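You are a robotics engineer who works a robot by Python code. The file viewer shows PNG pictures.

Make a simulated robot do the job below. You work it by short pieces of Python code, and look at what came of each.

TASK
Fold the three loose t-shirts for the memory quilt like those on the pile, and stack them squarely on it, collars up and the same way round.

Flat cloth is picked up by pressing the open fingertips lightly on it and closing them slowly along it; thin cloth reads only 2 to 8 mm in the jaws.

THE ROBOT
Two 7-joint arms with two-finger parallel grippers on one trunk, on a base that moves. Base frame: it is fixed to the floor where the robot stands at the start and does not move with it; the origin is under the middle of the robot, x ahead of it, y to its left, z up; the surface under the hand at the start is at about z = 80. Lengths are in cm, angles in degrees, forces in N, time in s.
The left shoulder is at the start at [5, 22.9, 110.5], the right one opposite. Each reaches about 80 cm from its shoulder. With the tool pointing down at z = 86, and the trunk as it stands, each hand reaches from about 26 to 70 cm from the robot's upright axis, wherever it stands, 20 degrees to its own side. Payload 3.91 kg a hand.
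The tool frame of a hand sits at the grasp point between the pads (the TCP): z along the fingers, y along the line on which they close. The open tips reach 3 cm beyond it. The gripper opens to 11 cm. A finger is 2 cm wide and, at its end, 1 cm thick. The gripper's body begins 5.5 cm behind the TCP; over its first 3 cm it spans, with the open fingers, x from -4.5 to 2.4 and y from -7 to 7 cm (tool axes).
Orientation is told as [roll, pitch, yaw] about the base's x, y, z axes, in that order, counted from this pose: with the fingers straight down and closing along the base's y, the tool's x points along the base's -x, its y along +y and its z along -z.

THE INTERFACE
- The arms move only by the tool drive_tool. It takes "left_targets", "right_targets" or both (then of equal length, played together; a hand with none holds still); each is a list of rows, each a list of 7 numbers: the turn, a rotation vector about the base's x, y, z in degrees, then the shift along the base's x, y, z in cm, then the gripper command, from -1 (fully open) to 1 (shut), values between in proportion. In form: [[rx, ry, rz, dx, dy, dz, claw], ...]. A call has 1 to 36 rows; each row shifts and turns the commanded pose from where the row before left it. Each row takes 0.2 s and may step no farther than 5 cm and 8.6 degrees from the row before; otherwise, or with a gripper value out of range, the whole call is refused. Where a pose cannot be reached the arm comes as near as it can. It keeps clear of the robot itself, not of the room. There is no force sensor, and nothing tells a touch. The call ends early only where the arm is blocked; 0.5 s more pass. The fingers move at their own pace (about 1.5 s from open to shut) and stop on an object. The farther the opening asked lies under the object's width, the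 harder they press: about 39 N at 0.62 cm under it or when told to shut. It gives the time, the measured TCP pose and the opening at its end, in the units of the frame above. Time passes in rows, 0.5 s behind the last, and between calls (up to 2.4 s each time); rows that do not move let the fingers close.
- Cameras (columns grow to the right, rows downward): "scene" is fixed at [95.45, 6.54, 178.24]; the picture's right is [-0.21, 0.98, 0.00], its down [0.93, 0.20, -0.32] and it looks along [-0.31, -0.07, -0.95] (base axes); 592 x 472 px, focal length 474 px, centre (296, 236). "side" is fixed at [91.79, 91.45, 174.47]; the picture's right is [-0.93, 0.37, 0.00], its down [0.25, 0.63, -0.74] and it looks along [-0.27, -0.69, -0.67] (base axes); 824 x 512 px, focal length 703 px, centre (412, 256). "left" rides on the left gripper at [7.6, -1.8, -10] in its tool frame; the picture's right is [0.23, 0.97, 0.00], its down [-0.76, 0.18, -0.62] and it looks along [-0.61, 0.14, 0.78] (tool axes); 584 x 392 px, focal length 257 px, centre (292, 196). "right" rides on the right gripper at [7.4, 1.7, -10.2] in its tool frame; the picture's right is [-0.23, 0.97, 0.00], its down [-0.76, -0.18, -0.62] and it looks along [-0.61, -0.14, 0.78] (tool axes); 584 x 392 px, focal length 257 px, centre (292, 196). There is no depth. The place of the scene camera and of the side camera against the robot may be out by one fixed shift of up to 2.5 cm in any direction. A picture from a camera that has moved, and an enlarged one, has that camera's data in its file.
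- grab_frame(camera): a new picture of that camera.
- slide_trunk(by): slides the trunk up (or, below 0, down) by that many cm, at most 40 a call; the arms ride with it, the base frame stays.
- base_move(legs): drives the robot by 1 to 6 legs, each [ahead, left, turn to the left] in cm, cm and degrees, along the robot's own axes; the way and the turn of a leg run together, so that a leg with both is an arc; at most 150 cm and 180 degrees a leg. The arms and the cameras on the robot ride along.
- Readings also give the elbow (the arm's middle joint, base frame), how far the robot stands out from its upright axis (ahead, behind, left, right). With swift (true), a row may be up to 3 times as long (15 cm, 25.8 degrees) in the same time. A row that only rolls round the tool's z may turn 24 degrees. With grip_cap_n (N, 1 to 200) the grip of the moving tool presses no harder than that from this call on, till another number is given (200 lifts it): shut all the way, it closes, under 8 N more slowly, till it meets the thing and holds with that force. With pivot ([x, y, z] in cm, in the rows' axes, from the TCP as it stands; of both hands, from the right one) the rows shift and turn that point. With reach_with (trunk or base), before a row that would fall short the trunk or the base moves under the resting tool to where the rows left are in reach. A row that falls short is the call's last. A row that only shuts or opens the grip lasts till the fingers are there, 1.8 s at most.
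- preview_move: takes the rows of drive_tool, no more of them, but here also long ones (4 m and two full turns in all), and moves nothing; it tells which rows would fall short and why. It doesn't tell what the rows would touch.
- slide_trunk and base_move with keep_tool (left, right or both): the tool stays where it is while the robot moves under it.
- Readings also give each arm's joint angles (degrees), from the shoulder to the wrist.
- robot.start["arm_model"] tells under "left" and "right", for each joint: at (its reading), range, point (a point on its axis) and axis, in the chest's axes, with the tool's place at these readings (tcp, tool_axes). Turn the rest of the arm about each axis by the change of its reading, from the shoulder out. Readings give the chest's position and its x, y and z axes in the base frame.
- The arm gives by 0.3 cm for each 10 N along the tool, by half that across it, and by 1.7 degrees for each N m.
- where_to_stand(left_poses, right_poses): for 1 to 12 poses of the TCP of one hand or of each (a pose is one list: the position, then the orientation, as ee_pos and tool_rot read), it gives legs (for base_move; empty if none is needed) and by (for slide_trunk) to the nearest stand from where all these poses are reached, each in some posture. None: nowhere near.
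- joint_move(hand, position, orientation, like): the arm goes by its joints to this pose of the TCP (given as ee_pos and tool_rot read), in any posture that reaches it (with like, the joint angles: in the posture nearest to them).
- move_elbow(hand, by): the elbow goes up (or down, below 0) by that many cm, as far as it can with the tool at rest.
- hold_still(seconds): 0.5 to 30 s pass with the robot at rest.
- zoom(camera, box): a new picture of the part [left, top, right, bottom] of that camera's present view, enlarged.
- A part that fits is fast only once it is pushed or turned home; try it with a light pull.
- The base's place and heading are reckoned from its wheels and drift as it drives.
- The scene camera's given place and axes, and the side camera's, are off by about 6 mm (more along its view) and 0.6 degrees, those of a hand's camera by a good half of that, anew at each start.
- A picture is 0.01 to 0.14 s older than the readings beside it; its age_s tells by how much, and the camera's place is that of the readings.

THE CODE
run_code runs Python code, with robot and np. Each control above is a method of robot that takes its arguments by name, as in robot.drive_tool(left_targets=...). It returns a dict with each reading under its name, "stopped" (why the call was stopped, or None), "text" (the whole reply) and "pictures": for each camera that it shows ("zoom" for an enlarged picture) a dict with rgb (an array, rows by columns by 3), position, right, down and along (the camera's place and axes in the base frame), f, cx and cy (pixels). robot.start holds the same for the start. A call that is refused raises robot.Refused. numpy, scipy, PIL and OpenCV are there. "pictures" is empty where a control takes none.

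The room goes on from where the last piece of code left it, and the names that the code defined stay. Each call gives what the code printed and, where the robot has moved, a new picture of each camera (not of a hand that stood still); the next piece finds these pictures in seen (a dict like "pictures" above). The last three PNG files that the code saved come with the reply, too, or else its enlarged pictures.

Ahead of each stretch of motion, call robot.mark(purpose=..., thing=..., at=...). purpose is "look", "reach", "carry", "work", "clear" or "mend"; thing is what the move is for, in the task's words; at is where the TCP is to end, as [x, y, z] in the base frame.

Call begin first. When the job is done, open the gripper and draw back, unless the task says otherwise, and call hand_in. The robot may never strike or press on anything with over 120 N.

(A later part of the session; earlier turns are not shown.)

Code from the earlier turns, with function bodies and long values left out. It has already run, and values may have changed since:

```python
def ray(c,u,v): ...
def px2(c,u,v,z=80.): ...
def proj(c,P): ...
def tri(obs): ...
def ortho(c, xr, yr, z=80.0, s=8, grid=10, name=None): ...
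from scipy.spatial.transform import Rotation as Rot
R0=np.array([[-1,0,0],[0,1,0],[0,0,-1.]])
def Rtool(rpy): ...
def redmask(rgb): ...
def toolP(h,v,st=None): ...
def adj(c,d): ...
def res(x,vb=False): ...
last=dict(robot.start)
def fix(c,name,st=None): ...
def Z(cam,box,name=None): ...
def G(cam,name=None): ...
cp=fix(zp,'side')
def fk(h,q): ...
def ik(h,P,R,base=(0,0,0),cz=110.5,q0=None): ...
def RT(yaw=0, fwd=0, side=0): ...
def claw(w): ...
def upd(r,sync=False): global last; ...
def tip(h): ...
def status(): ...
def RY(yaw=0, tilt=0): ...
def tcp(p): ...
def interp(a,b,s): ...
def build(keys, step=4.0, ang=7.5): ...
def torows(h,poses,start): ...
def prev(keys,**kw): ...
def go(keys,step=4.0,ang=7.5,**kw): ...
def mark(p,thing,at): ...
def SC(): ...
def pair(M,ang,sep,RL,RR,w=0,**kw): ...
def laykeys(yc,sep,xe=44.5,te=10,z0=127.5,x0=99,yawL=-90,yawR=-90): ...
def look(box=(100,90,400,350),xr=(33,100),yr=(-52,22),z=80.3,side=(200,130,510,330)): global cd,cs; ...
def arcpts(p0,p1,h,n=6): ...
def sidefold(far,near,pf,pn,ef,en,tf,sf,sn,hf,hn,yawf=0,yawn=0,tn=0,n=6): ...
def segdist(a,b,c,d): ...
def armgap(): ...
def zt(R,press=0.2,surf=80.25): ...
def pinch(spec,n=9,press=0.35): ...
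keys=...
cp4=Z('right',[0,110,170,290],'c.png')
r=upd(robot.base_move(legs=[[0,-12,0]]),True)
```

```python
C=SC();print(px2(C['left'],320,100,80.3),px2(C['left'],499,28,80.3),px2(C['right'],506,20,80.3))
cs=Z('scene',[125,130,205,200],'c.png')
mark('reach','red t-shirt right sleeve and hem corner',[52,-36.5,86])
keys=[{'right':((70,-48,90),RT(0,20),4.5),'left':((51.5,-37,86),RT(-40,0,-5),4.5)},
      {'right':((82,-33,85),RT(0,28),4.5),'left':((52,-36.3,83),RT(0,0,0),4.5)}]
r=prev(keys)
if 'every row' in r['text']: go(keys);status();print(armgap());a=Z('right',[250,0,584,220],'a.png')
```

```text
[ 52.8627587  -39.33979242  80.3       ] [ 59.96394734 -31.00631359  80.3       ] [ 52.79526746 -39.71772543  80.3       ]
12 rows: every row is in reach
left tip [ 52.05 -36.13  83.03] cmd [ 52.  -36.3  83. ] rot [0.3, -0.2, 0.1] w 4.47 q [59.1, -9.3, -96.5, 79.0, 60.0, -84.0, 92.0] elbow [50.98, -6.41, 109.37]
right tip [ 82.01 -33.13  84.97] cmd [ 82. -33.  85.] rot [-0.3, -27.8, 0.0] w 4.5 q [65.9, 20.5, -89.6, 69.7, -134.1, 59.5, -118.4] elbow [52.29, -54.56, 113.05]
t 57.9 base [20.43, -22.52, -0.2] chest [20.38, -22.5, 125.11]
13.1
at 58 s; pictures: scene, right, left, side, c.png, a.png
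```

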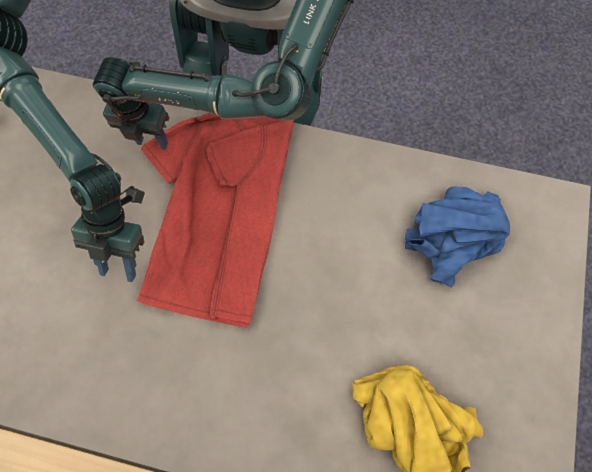

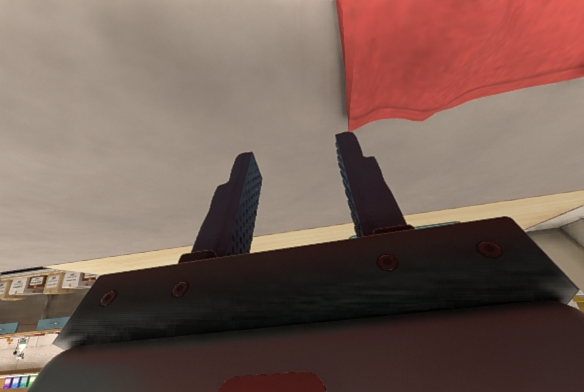

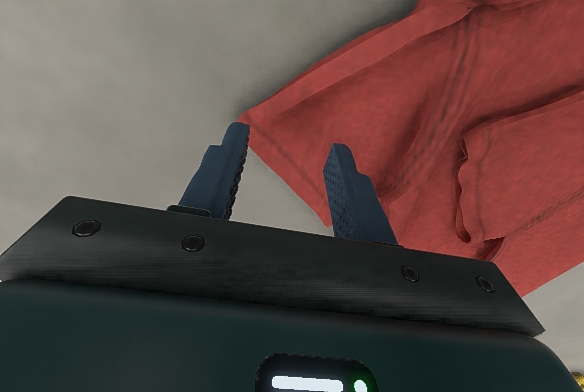

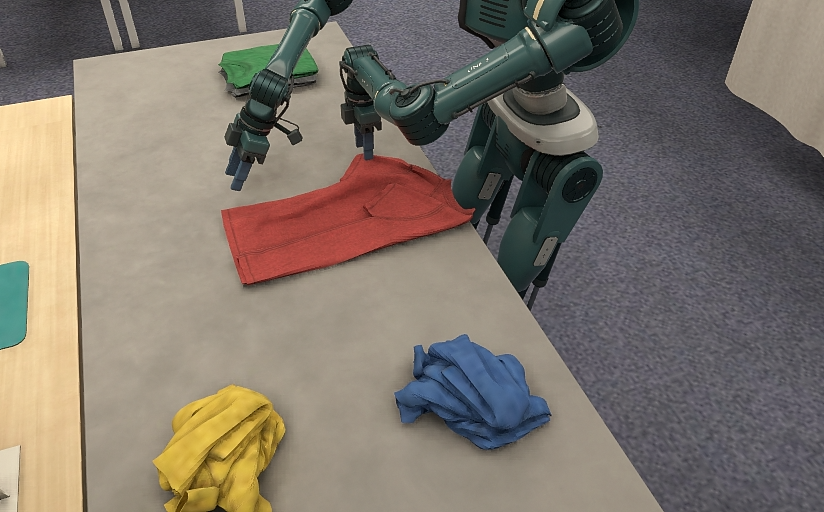

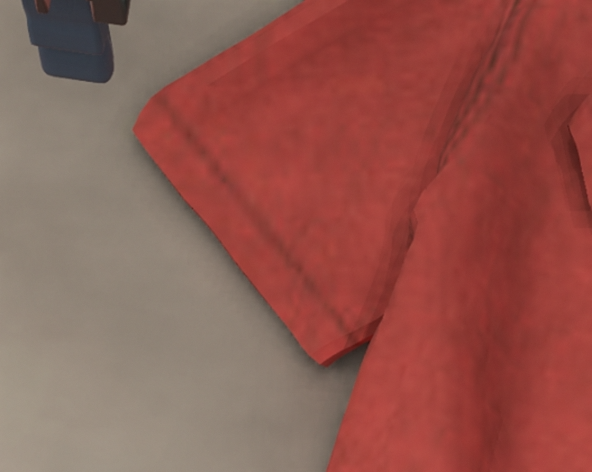

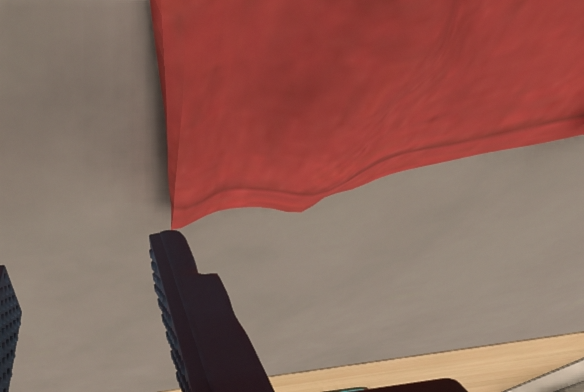

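```python
C=SC();print(px2(C['right'],349,131,80.3),px2(C['right'],343,60,80.4),px2(C['left'],243,118,80.3),px2(cs,134,130,80.3),px2(cs,324,365,80.3))
OFF=np.array([0.7,-0.55,0])
go([{'right':((84.1,-27.3,82.6),RT(0,28),3.8),'left':((52.2,-36.0,82.4),None,4.2),'n':3}])
pinch({'right':((84.3,-27.3),(0,0.5),80.25),'left':((52.2,-36.0),(0,0.6),80.2)});status()
a=Z('left',[180,60,420,220],'a.png');b=Z('right',[180,60,420,220],'b.png')
```

```text
[ 86.9076833  -29.52527128  80.3       ] [ 80.24252534 -29.86386709  80.4       ] [ 51.90286349 -38.98742204  80.3       ] [ 52.43471815 -38.97146812  80.3       ] [ 59.26565765 -30.31193195  80.3       ]
left tip [ 52.25 -35.41  80.29] cmd [ 52.2  -35.4   79.93] rot [-0.2, -0.1, -0.2] w 0.3 q [57.3, -8.1, -98.6, 77.0, 58.9, -80.0, 90.2] elbow [50.53, -5.71, 108.21]
right tip [ 84.46 -26.86  80.86] cmd [ 84.3  -26.8   80.45] rot [-0.1, -27.9, -0.1] w 0.46 q [63.3, 3.4, -90.4, 44.9, -132.8, 52.2, -123.0] elbow [52.72, -45.24, 110.87]
t 70.3 base [20.43, -22.52, -0.2] chest [20.23, -22.5, 124.92]
at 70 s; pictures: scene, right, left, side, a.png, b.png
```

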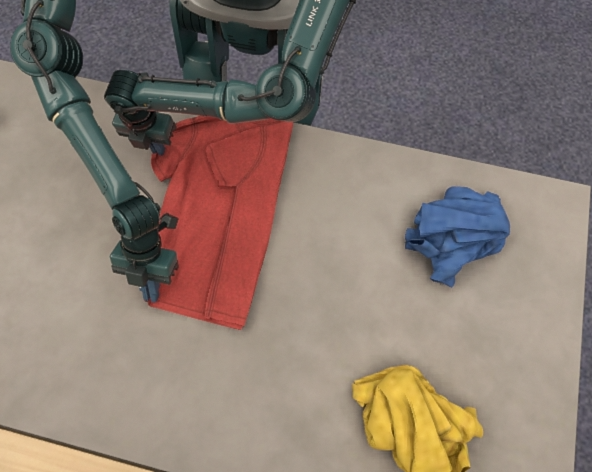

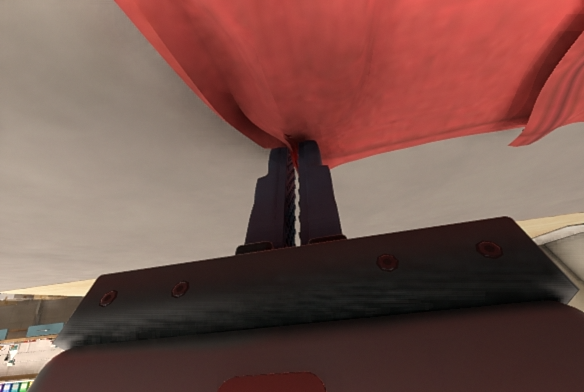

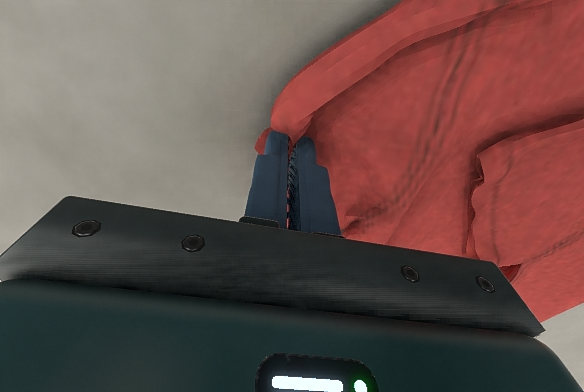

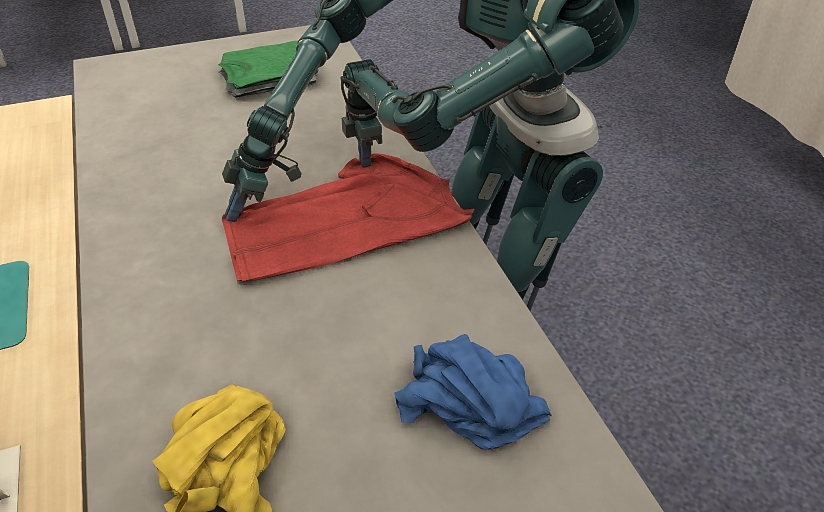

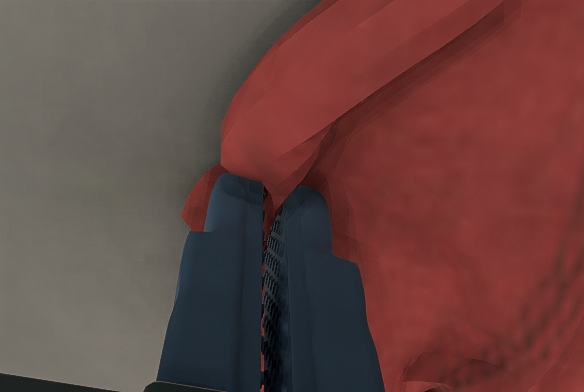

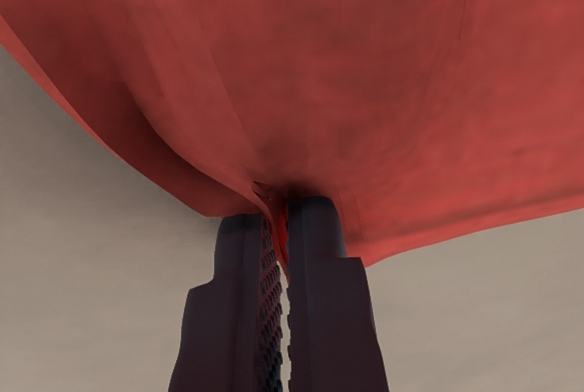

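```python
A=[(84.3,-27.3,82.2),(84.3,-27.3,83.5),(84.3,-26.6,84.4),(84.3,-25.5,84.8),(84.3,-24.2,84.6),(84.3,-23.0,84),(84.3,-22.0,83.2),(84.3,-21.3,82.2)]
B=[(51.8,-37,84),(51.2,-36.5,88),(50.6,-33,91.5),(50.2,-28,93.3),(50.2,-23,92.8),(50.2,-18.5,90.3),(50.2,-15,86.6),(50.2,-13.2,82.6)]
for sf in(-25,-18,-12):
    keys=[{'right':(A[i],RT(0,30,sf*(i+1)/8),0),'left':(B[i],RT(0,0,-42*(i+1)/8),0),'step':4.8} for i in range(8)]
    r=prev(keys)
    if 'every row' in r['text']:break
mark('work','red t-shirt right side fold',[84.3,-21.3,85])
if 'every row' in r['text']: go(keys);status();look()
```

```text
13 rows: right hand would fall short: row 12, 13 (row 12: joint 2 at its end (1 is at the shoulder); short by 0.7 cm and 2.0 degrees; the last pose is in reach with the trunk moved by -10.0 cm; with reach_with the robot looks for a place from which the rows are in reach)
13 rows: right hand would fall short: row 13 (row 13: joint 2 at its end (1 is at the shoulder); short by 0.8 cm and 1.0 degrees; the last pose is in reach with the trunk moved by -5.0 cm; with reach_with the robot looks for a place from which the rows are in reach)
13 rows: every row is in reach
left tip [ 50.37 -13.19  82.65] cmd [ 50.2 -13.2  82.6] rot [-41.8, 0.0, -0.1] w 0.29 q [42.5, 58.0, -88.5, 115.0, 80.1, -32.2, 43.7] elbow [37.57, 25.47, 111.52]
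right tip [ 84.35 -21.44  82.17] cmd [ 84.3 -21.3  82.2] rot [-13.6, -29.6, 6.5] w 0.32 q [64.2, -16.8, -95.1, 21.9, -136.3, 56.8, -124.8] elbow [51.39, -34.74, 112.41]
t 73.9 base [20.43, -22.52, -0.2] chest [20.31, -22.59, 125.18]
at 74 s; pictures: scene, right, left, side, a.png, b.png
```

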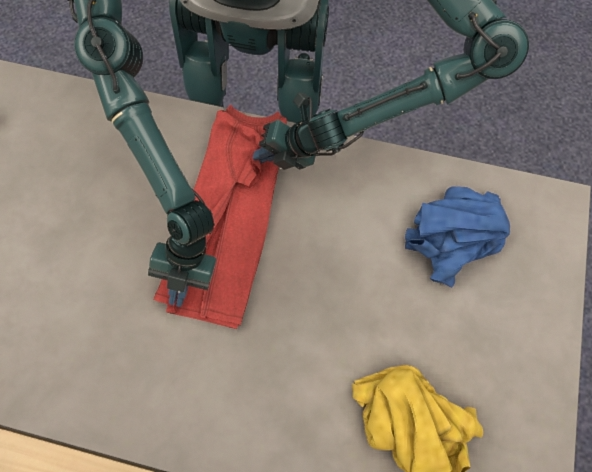

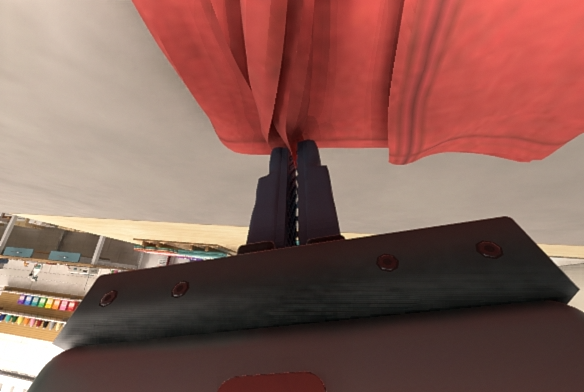

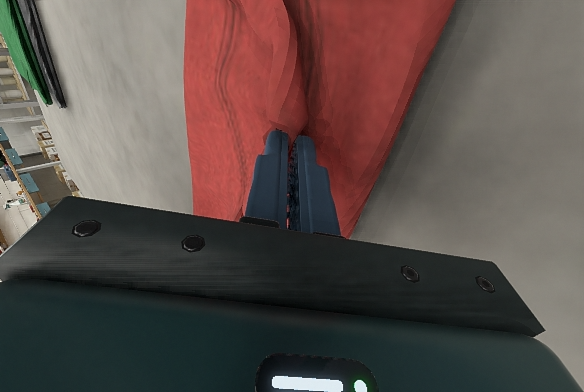

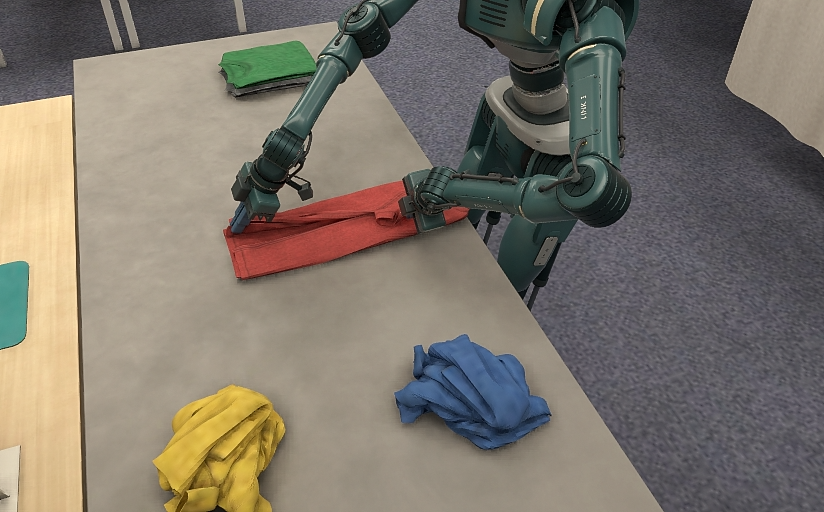

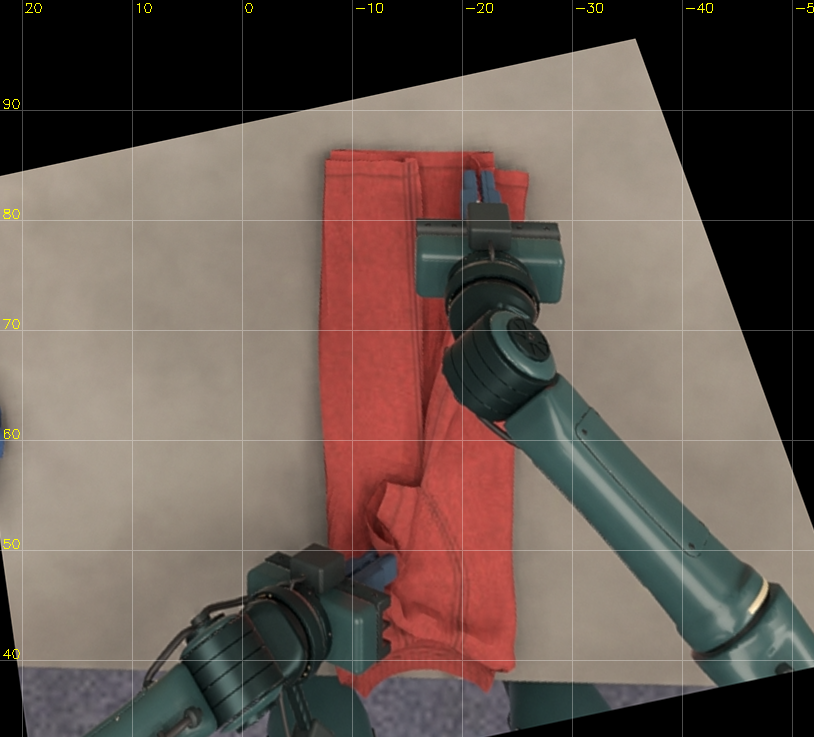

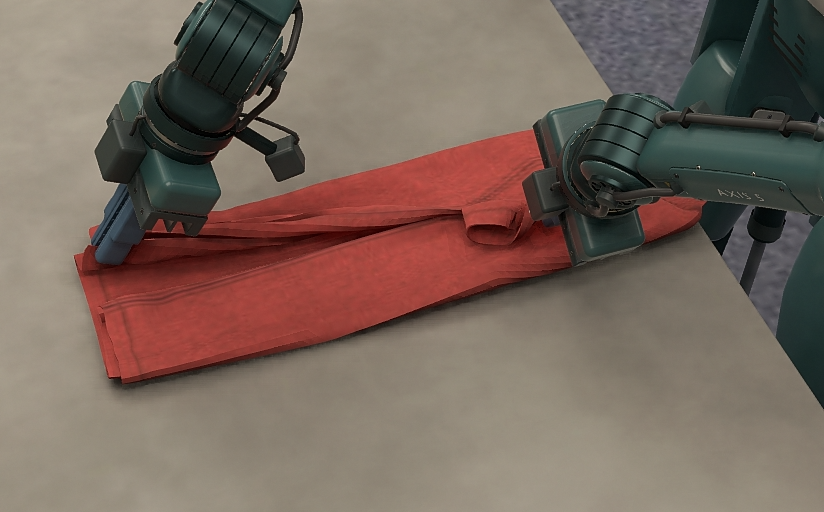

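```python
mark('clear','red t-shirt',[78,-26,90])
keys=[{'right':((84.3,-20.2,82.0),RT(0,30,-6),3.6),'left':((50.2,-11.8,83.0),RT(0,0,-35),4),'n':3},
      {'right':((84.3,-17.8,82.0),RT(0,32,0),3.6),'left':((50.2,-6,82.4),RT(0,0,-20),4),'n':3},
      {'right':((82,-19,87),RT(0,30,0),4.5),'left':((52,-2,88),RT(0,0,0),4.5)},
      {'right':((76,-36,93),RT(0,25,0),4.5),'left':((68,6,93),RT(0,25,0),4.5)}]
r=prev(keys)
if 'every row' in r['text']: go(keys);look()
```

```text
14 rows: every row is in reach
at 78 s; pictures: scene, right, left, side, a.png, b.png
```

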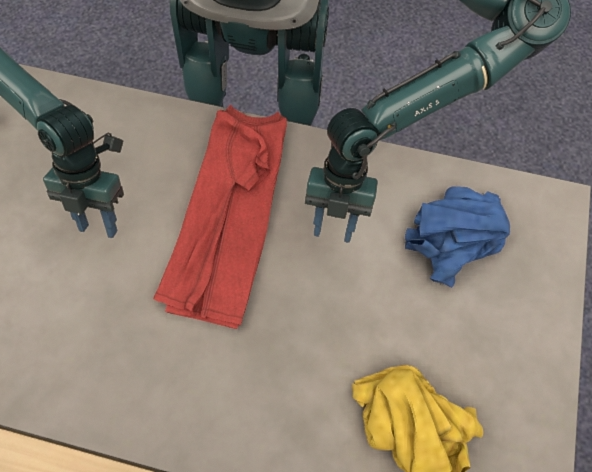

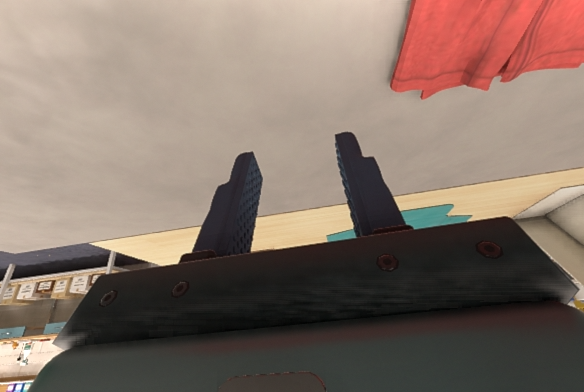

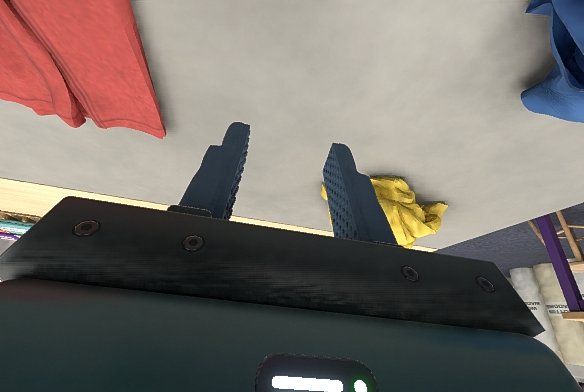

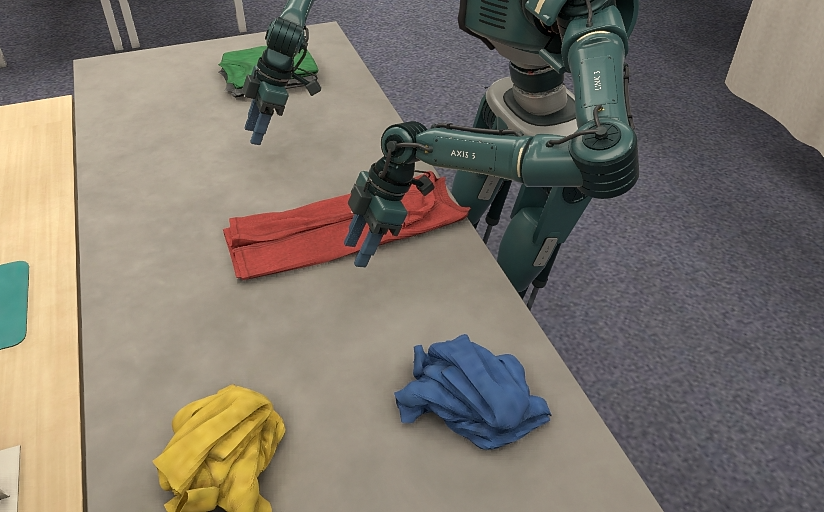

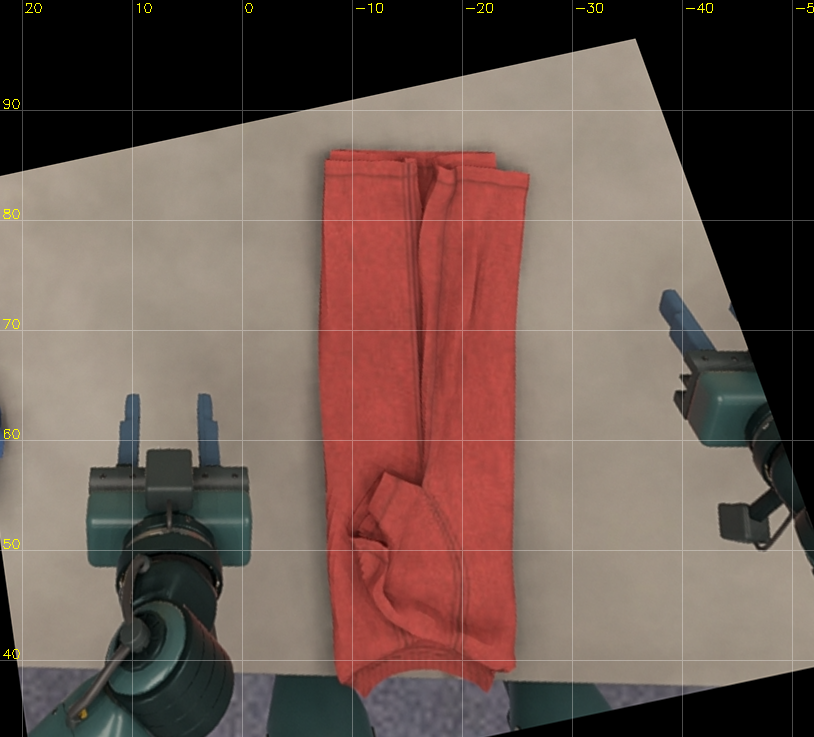

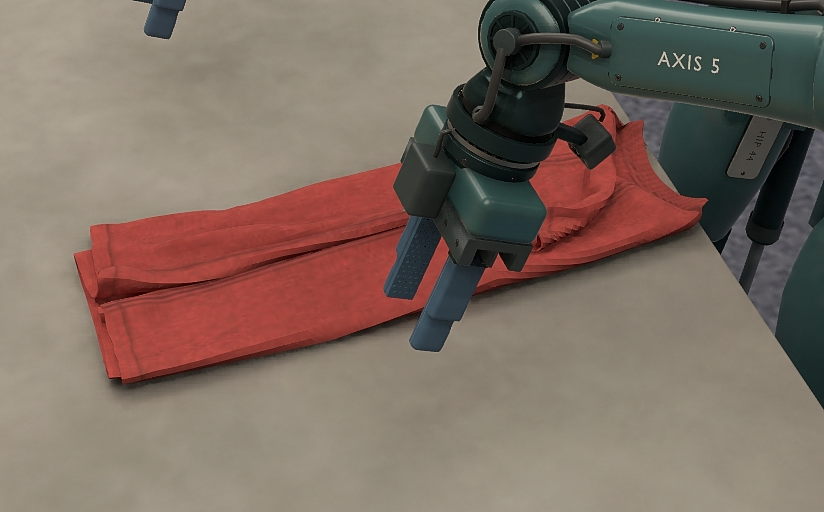

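```python
def RL(yaw=0,fwd=0,side=0):
    # yaw, then lean toward +y by side, then pitch the whole forward by fwd
    return Rot.from_euler('y',-fwd,degrees=True).as_matrix()@Rot.from_euler('x',side,degrees=True).as_matrix()@Rot.from_euler('z',yaw,degrees=True).as_matrix()@R0
for B,cz in[((23,-17,0),110),((23,-17,0),114),((22,-17,0),110)]:
  for h,P,R in[('left',(84.5,-9.5,80.3),RL(-90,-3,-22)),('right',(84.3,-22.5,80.3),RL(-90,-3,22))]:
    q,e,el=ik(h,tcp((P,R)),R,B,cz,last[h+'_joint angles']);print(B,cz,h,q.round(0),round(e,2),el.round(0))
for B,cz in[((6,-17,0),110),((3,-17,0),110)]:
  for h,P,R in[('left',(39,-9.5,82.5),RL(-90,20,-22)),('right',(39,-22.5,82.5),RL(-90,20,22)),('left',(60,-9.5,80.6),RL(-90,-18,-22)),('right',(60,-22.5,80.6),RL(-90,-18,22))]:
    q,e,el=ik(h,tcp((P,R)),R,B,cz,last[h+'_joint angles']);print(B,cz,h,q.round(0),round(e,2),el.round(0))
```

```text
(23, -17, 0) 110 left [ 73.  11. -68.  40.  86. -82. -65.] 0.01 [ 58.  10. 102.]
(23, -17, 0) 110 right [ 73.   8. -65.  39. -97.  83. -64.] 0.0 [ 58. -43. 102.]
(23, -17, 0) 114 left [ 71.   8. -67.  34.  85. -79. -70.] 0.01 [ 57.   9. 104.]
(23, -17, 0) 114 right [ 70.   6. -64.  33. -98.  79. -68.] 0.0 [ 57. -41. 104.]
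(22, -17, 0) 110 left [ 75.   8. -66.  32.  85. -83. -69.] 0.01 [ 57.   8. 103.]
(22, -17, 0) 110 right [ 74.   5. -64.  31. -98.  83. -68.] 0.0 [ 57. -41. 102.]
(6, -17, 0) 110 left [ 78.  51. -99. 142.  48. -64.   5.] 0.0 [ 32.  29. 105.]
(6, -17, 0) 110 right [  41.   41.  -63.  140. -136.   86.  -11.] 0.0 [ 28. -59.  92.]
(6, -17, 0) 110 left [ 70.  16. -67.  52.  93. -94. -54.] 0.0 [ 40.  13. 100.]
(6, -17, 0) 110 right [ 70.  14. -67.  50. -88.  93. -53.] 0.0 [ 40. -45. 100.]
(3, -17, 0) 110 left [ 78.  50. -98. 136.  53. -62.  -0.] 0.0 [ 29.  28. 105.]
(3, -17, 0) 110 right [  45.   41.  -63.  135. -133.   82.  -14.] 0.0 [ 26. -59.  93.]
(3, -17, 0) 110 left [ 73.   8. -65.  33.  89. -95. -63.] 0.01 [ 38.   8. 102.]
(3, -17, 0) 110 right [ 73.   5. -63.  31. -93.  95. -63.] 0.0 [ 38. -41. 102.]
at 78 s; pictures: none, as the robot has not moved
```

```python
mark('reach','red t-shirt hem',[84.5,-16,86])
upd(robot.base_move(legs=[[2.2,5.5,0]]),True)
upd(robot.slide_trunk(by=-12,keep_tool='both'),True);status()
keys=[{'left':((78,-3,89),RL(-55,10,-15),4.2),'right':((80,-27,89),RL(-55,10,15),4.2)},
      {'left':((84.0,-9.6,83.5),RL(-90,-3,-22),4.2),'right':((83.9,-22.4,83.5),RL(-90,-3,22),4.2)}]
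r=prev(keys)
if 'every row' in r['text']: go(keys);status();print(armgap())
```

```text
STOPPED stopped in leg 1: the robot was blocked (the scanner: something stands in the base's way); the commanded pose is now the measured one
left tip [69.3   9.13 93.14] cmd [69.3   9.13 93.14] rot [0.4, -25.1, -0.2] w 4.45 q [81.1, 67.8, -78.8, 120.3, 68.3, -79.1, 53.3] elbow [39.96, 31.31, 110.85]
right tip [ 77.34 -32.91  93.12] cmd [ 77.34 -32.91  93.12] rot [-0.1, -25.2, 0.0] w 4.49 q [84.5, 35.3, -82.3, 99.1, -116.1, 84.0, -116.4] elbow [52.88, -58.3, 110.33]
t 83.0 base [21.5, -19.46, 0.0] chest [21.56, -19.52, 112.75]
15 rows: every row is in reach
left tip [83.97 -9.39 83.5 ] cmd [84.  -9.6 83.5] rot [-3.1, -22.1, -88.7] w 4.27 q [77.2, 12.2, -76.2, 34.7, 95.8, -80.7, -70.2] elbow [56.83, 8.24, 106.72]
right tip [ 83.95 -22.35  83.32] cmd [ 83.9 -22.4  83.5] rot [-3.4, 22.1, -91.2] w 4.16 q [76.3, 0.6, -67.8, 26.0, -94.0, 81.3, -68.3] elbow [56.69, -40.72, 106.15]
t 87.2 base [21.5, -19.45, 0.0] chest [21.53, -19.36, 112.78]
13.0
at 87 s; pictures: scene, right, left, side
```

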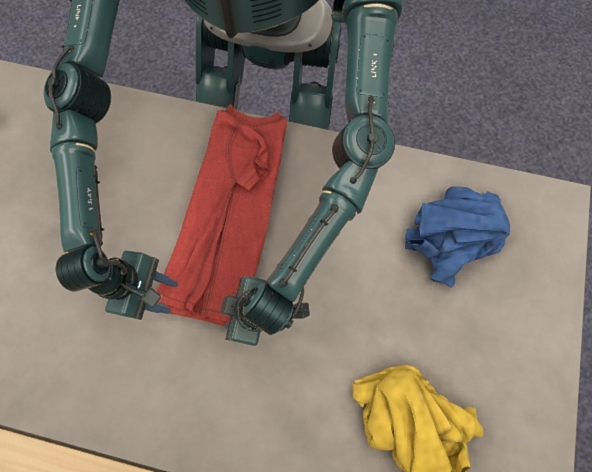

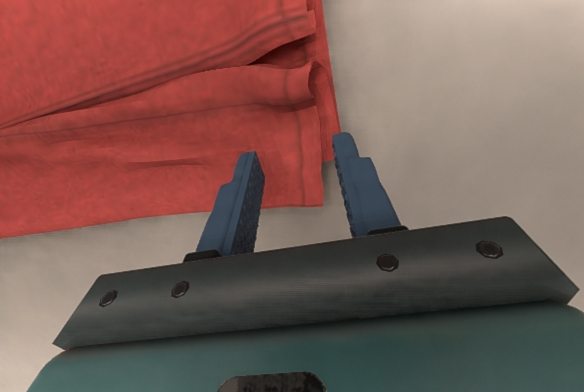

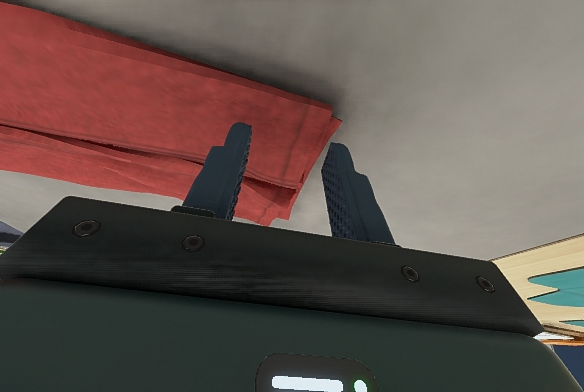

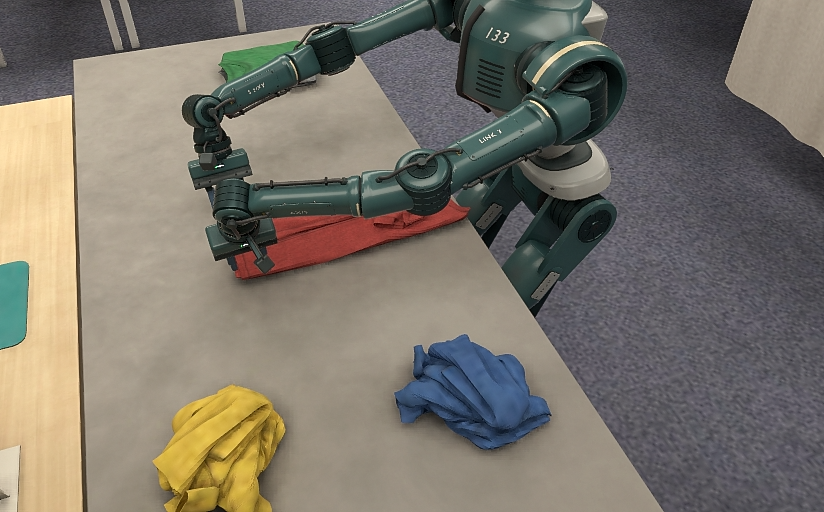

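```python
C=SC()
print('R body corner',px2(C['right'],334,161,80.2),'edge',px2(C['right'],336,110,80.2),'flap corner',px2(C['right'],322,206,80.8),px2(C['right'],318,120,81))
print('L body corner',px2(C['left'],341,120,80.2),'edge',px2(C['left'],316,165,80.2),'flap corner',px2(C['left'],332,104,80.8),px2(C['left'],312,145,80.8))
```

```text
R body corner [ 85.82945085 -23.43234502  80.2       ] edge [ 86.47390527 -20.19479657  80.2       ] flap corner [ 84.52300658 -26.31023593  80.8       ] [ 85.27460725 -20.55888504  81.        ]
L body corner [87.17599825 -9.11968956 80.2       ] edge [ 87.03858486 -14.15853991  80.2       ] flap corner [86.07549756 -7.65804154 80.8       ] [ 85.95028122 -11.35601585  80.8       ]
at 87 s; pictures: none, as the robot has not moved
```

```python
mark('reach','red t-shirt hem',[83.4,-16,83.3])
go([{'left':((83.9,-10.0,82.2),None,4.2),'right':((83.0,-22.3,82.2),None,4.2),'n':1}])
pinch({'left':((83.9,-10.0),(-1.0,0),80.4),'right':((83.0,-22.3),(-1.0,0),80.45)},n=8,press=0.4);status()
a=Z('left',[180,60,420,220],'a.png');b=Z('right',[180,60,420,220],'b.png')
```

```text
left tip [82.96 -9.91 80.64] cmd [ 82.9  -10.    80.45] rot [-2.9, -22.5, -88.7] w 0.43 q [73.8, 13.5, -75.8, 38.4, 94.2, -77.8, -68.8] elbow [56.06, 8.93, 104.99]
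right tip [ 82.25 -21.95  80.72] cmd [ 82.  -22.3  80.5] rot [-3.1, 22.4, -91.1] w 0.47 q [71.7, 5.0, -68.8, 36.2, -94.8, 78.4, -63.7] elbow [56.17, -43.19, 103.62]
t 90.9 base [21.5, -19.45, 0.0] chest [21.36, -19.34, 112.76]
at 91 s; pictures: scene, right, left, side, a.png, b.png
```

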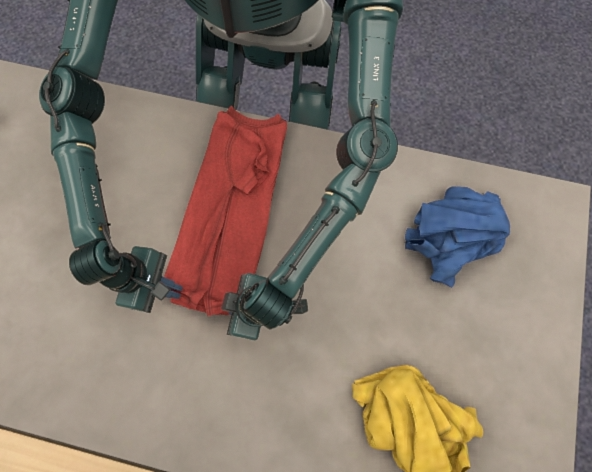

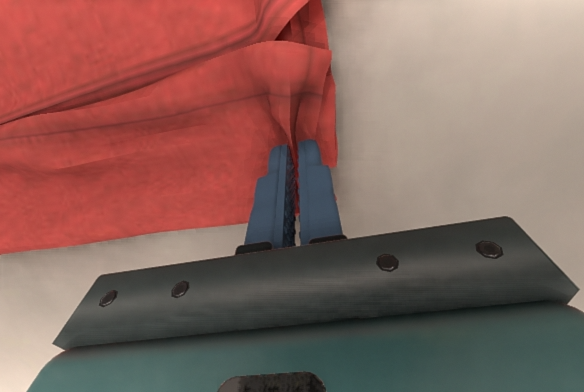

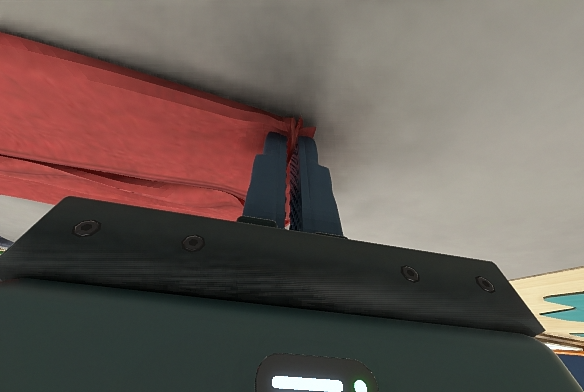

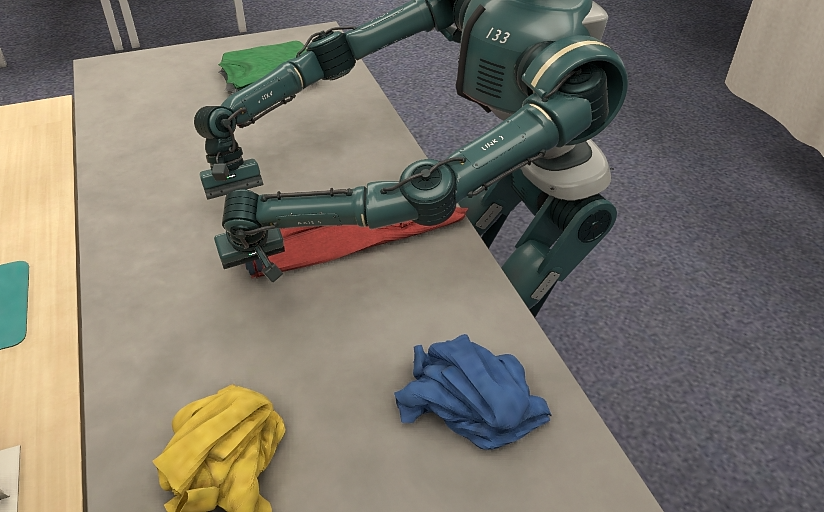

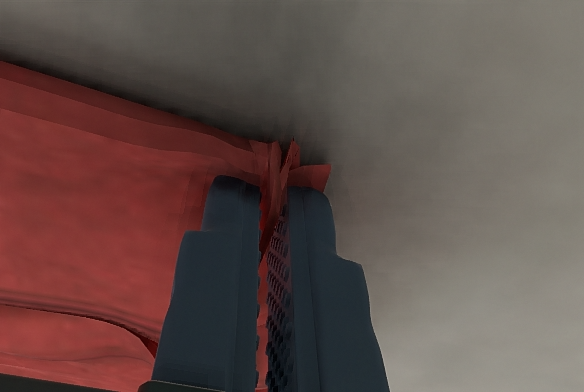

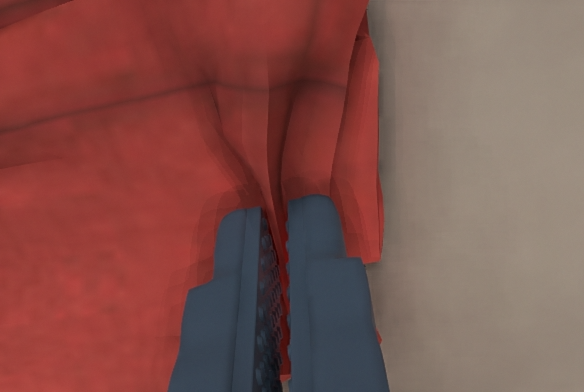

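```python
mark('work','red t-shirt hem fold to the collar',[43.5,-16,85.5])
def two(x,z,fwd,yl,yr,w=0,lean=22,dx=0,**kw):
    return {'left':((x+dx/2,yl,z),RL(-90,fwd,-lean),w),'right':((x-dx/2,yr,z),RL(-90,fwd,lean),w),**kw}
keys=[two(81.8,84,0,-9.9,-22.5,dx=.9),two(79,89,5,-9.9,-22.6,dx=.9),two(74,93.5,10,-9.9,-22.6,dx=.9),two(67,95.5,15,-9.9,-22.6,dx=.9)]
r=prev(keys)
if 'every row' in r['text']: go(keys,step=3);status();b=Z('side',[200,130,510,330],'b.png')
```

```text
7 rows: every row is in reach
left tip [67.4  -9.92 95.51] cmd [67.45 -9.9  95.5 ] rot [16.1, -21.5, -95.8] w 0.43 q [81.7, 47.4, -76.0, 115.3, 83.8, -73.2, -25.3] elbow [48.76, 24.87, 110.06]
right tip [ 66.66 -22.48  95.26] cmd [ 66.55 -22.6   95.5 ] rot [16.3, 21.3, -84.1] w 0.46 q [72.8, 33.4, -66.2, 113.7, -106.4, 83.2, -17.7] elbow [52.1, -57.75, 105.79]
t 93.5 base [21.5, -19.45, 0.0] chest [21.54, -19.4, 112.85]
at 93 s; pictures: scene, right, left, side, b.png
```

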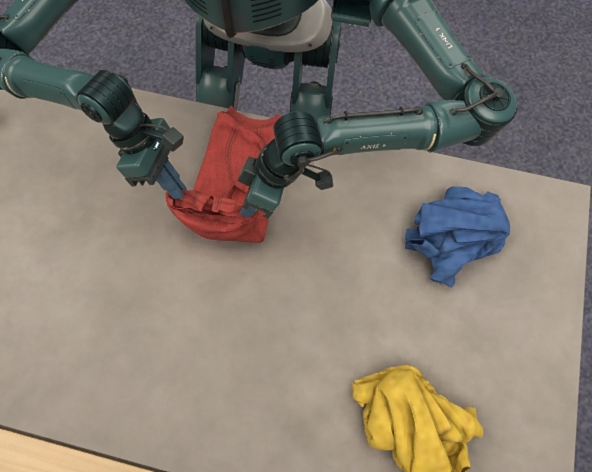

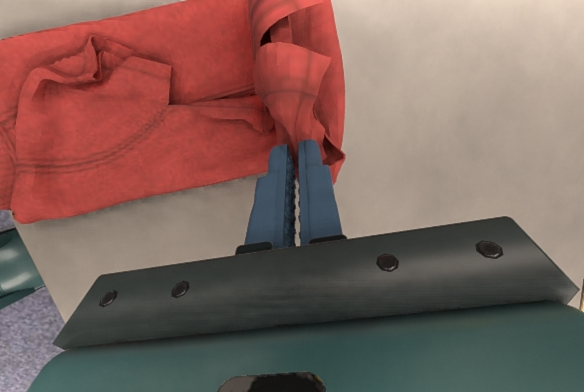

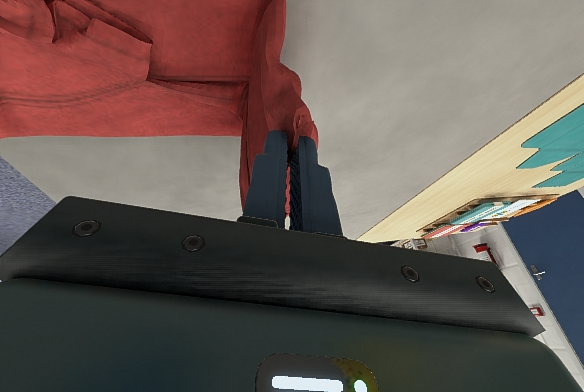

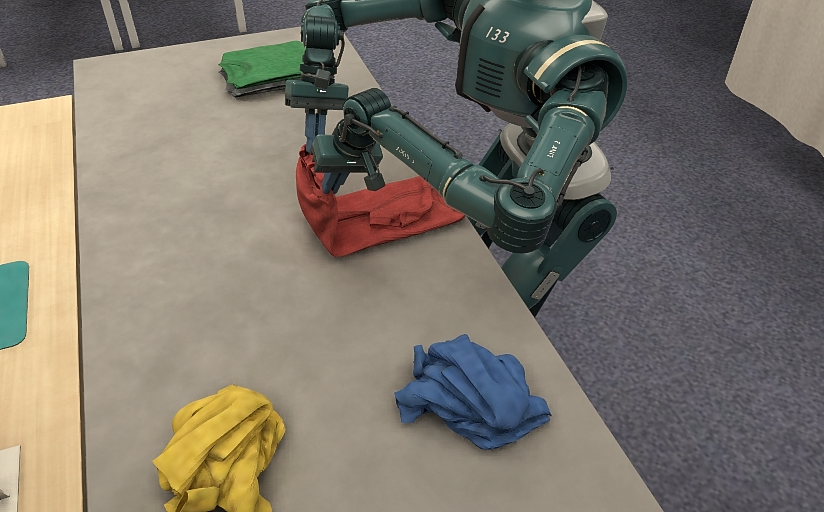

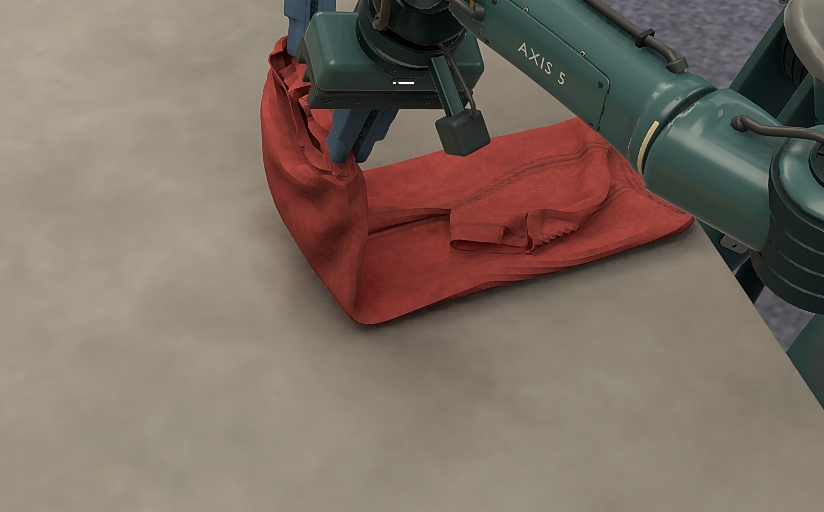

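```python
upd(robot.base_move(legs=[[-14,0,0]]),True);status()
keys=[two(49,92,22,-10.0,-22.8,dx=.9),two(45.5,87,25,-10.1,-22.9,dx=.9),two(43.4,83.0,28,-10.2,-23.0,dx=.9)]
r=prev(keys)
if 'every row' in r['text']: go(keys,step=3);status();look(box=(150,70,350,250),xr=(30,75),yr=(-45,12),z=81.5,side=(320,130,520,280))
```

```text
left tip [53.2  -9.77 95.43] cmd [53.2  -9.77 95.43] rot [16.0, -21.5, -95.8] w 0.43 q [81.7, 47.4, -76.0, 115.2, 83.9, -73.3, -25.4] elbow [34.81, 25.22, 110.24]
right tip [ 52.33 -22.49  95.31] cmd [ 52.33 -22.49  95.31] rot [16.3, 21.3, -84.1] w 0.46 q [72.8, 33.4, -66.2, 113.6, -106.3, 83.2, -17.9] elbow [38.33, -57.81, 105.91]
t 95.3 base [7.71, -20.14, 0.0] chest [7.23, -19.4, 112.97]
6 rows: every row is in reach
left tip [ 43.72 -10.21  82.99] cmd [ 43.85 -10.2   83.  ] rot [29.6, -19.2, -100.7] w 0.43 q [60.0, 54.4, -88.3, 138.0, 35.4, -63.4, -4.8] elbow [29.22, 27.44, 103.25]
right tip [ 43.08 -22.88  82.88] cmd [ 42.95 -23.    83.  ] rot [29.6, 19.5, -79.5] w 0.44 q [52.6, 40.9, -82.1, 135.4, -148.8, 74.7, -3.0] elbow [32.03, -60.93, 98.33]
t 97.7 base [6.95, -19.68, 0.0] chest [7.2, -19.4, 112.97]
at 98 s; pictures: scene, right, left, side, a.png, b.png
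```

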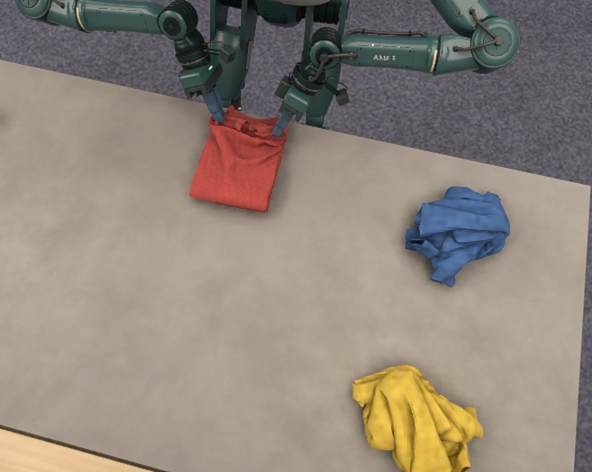

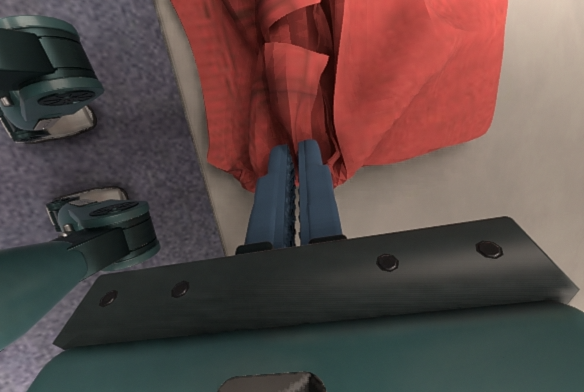

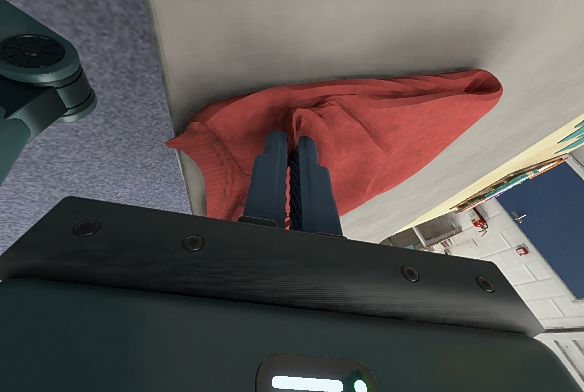

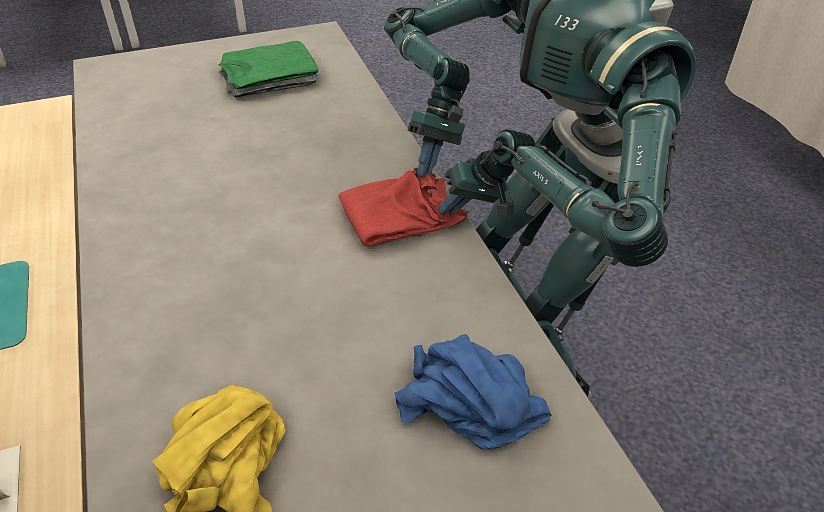

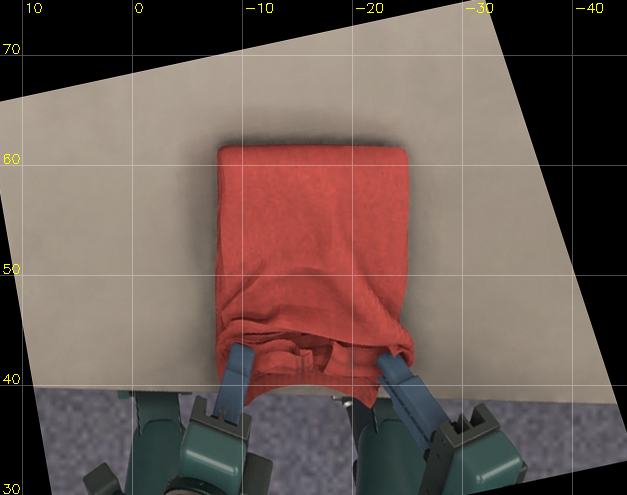

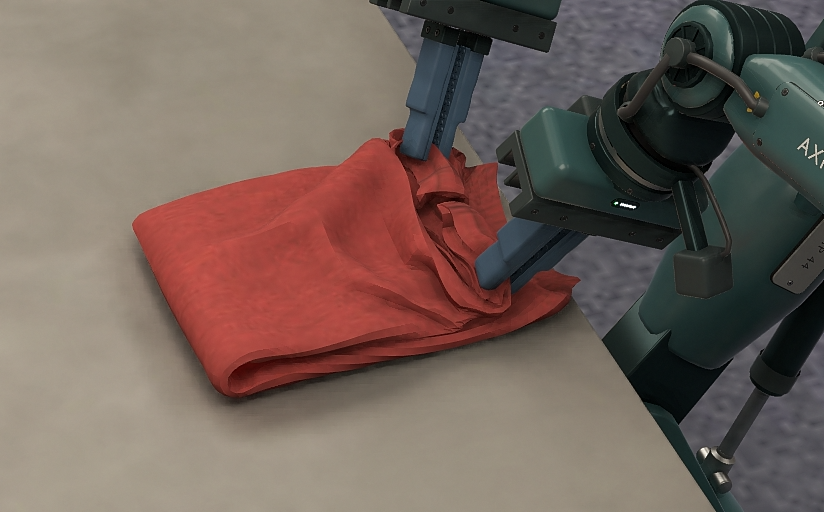

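```python
mark('clear','red t-shirt',[45,-16,92])
keys=[two(42.2,83.2,18,-10.2,-23.0,w=3.5,dx=.9,n=3),two(39.5,82.5,10,-10.2,-23,w=3.5,dx=.5,n=2),two(36.5,82.3,5,-10.2,-23,w=3.5,n=2),two(37,88,0,-9,-24,w=4.5),two(52,93,-8,-6,-27,w=5.5)]
r=prev(keys)
if 'every row' in r['text']: go(keys,step=3.5);status();look(box=(150,70,350,250),xr=(30,75),yr=(-45,12),z=81.5,side=(320,130,520,280))
```

```text
14 rows: every row is in reach
left tip [51.93 -6.06 93.12] cmd [52. -6. 93.] rot [-8.8, -22.0, -87.1] w 5.52 q [79.4, 45.9, -75.6, 99.1, 103.5, -84.9, -36.5] elbow [35.09, 24.56, 109.47]
right tip [ 52.25 -27.01  93.  ] cmd [ 52. -27.  93.] rot [-8.7, 21.6, -93.2] w 5.47 q [70.7, 34.3, -63.6, 96.9, -86.2, 91.8, -28.9] elbow [37.88, -58.13, 105.24]
t 101.0 base [6.95, -19.68, 0.0] chest [7.18, -19.46, 113.1]
at 101 s; pictures: scene, right, left, side, a.png, b.png
```

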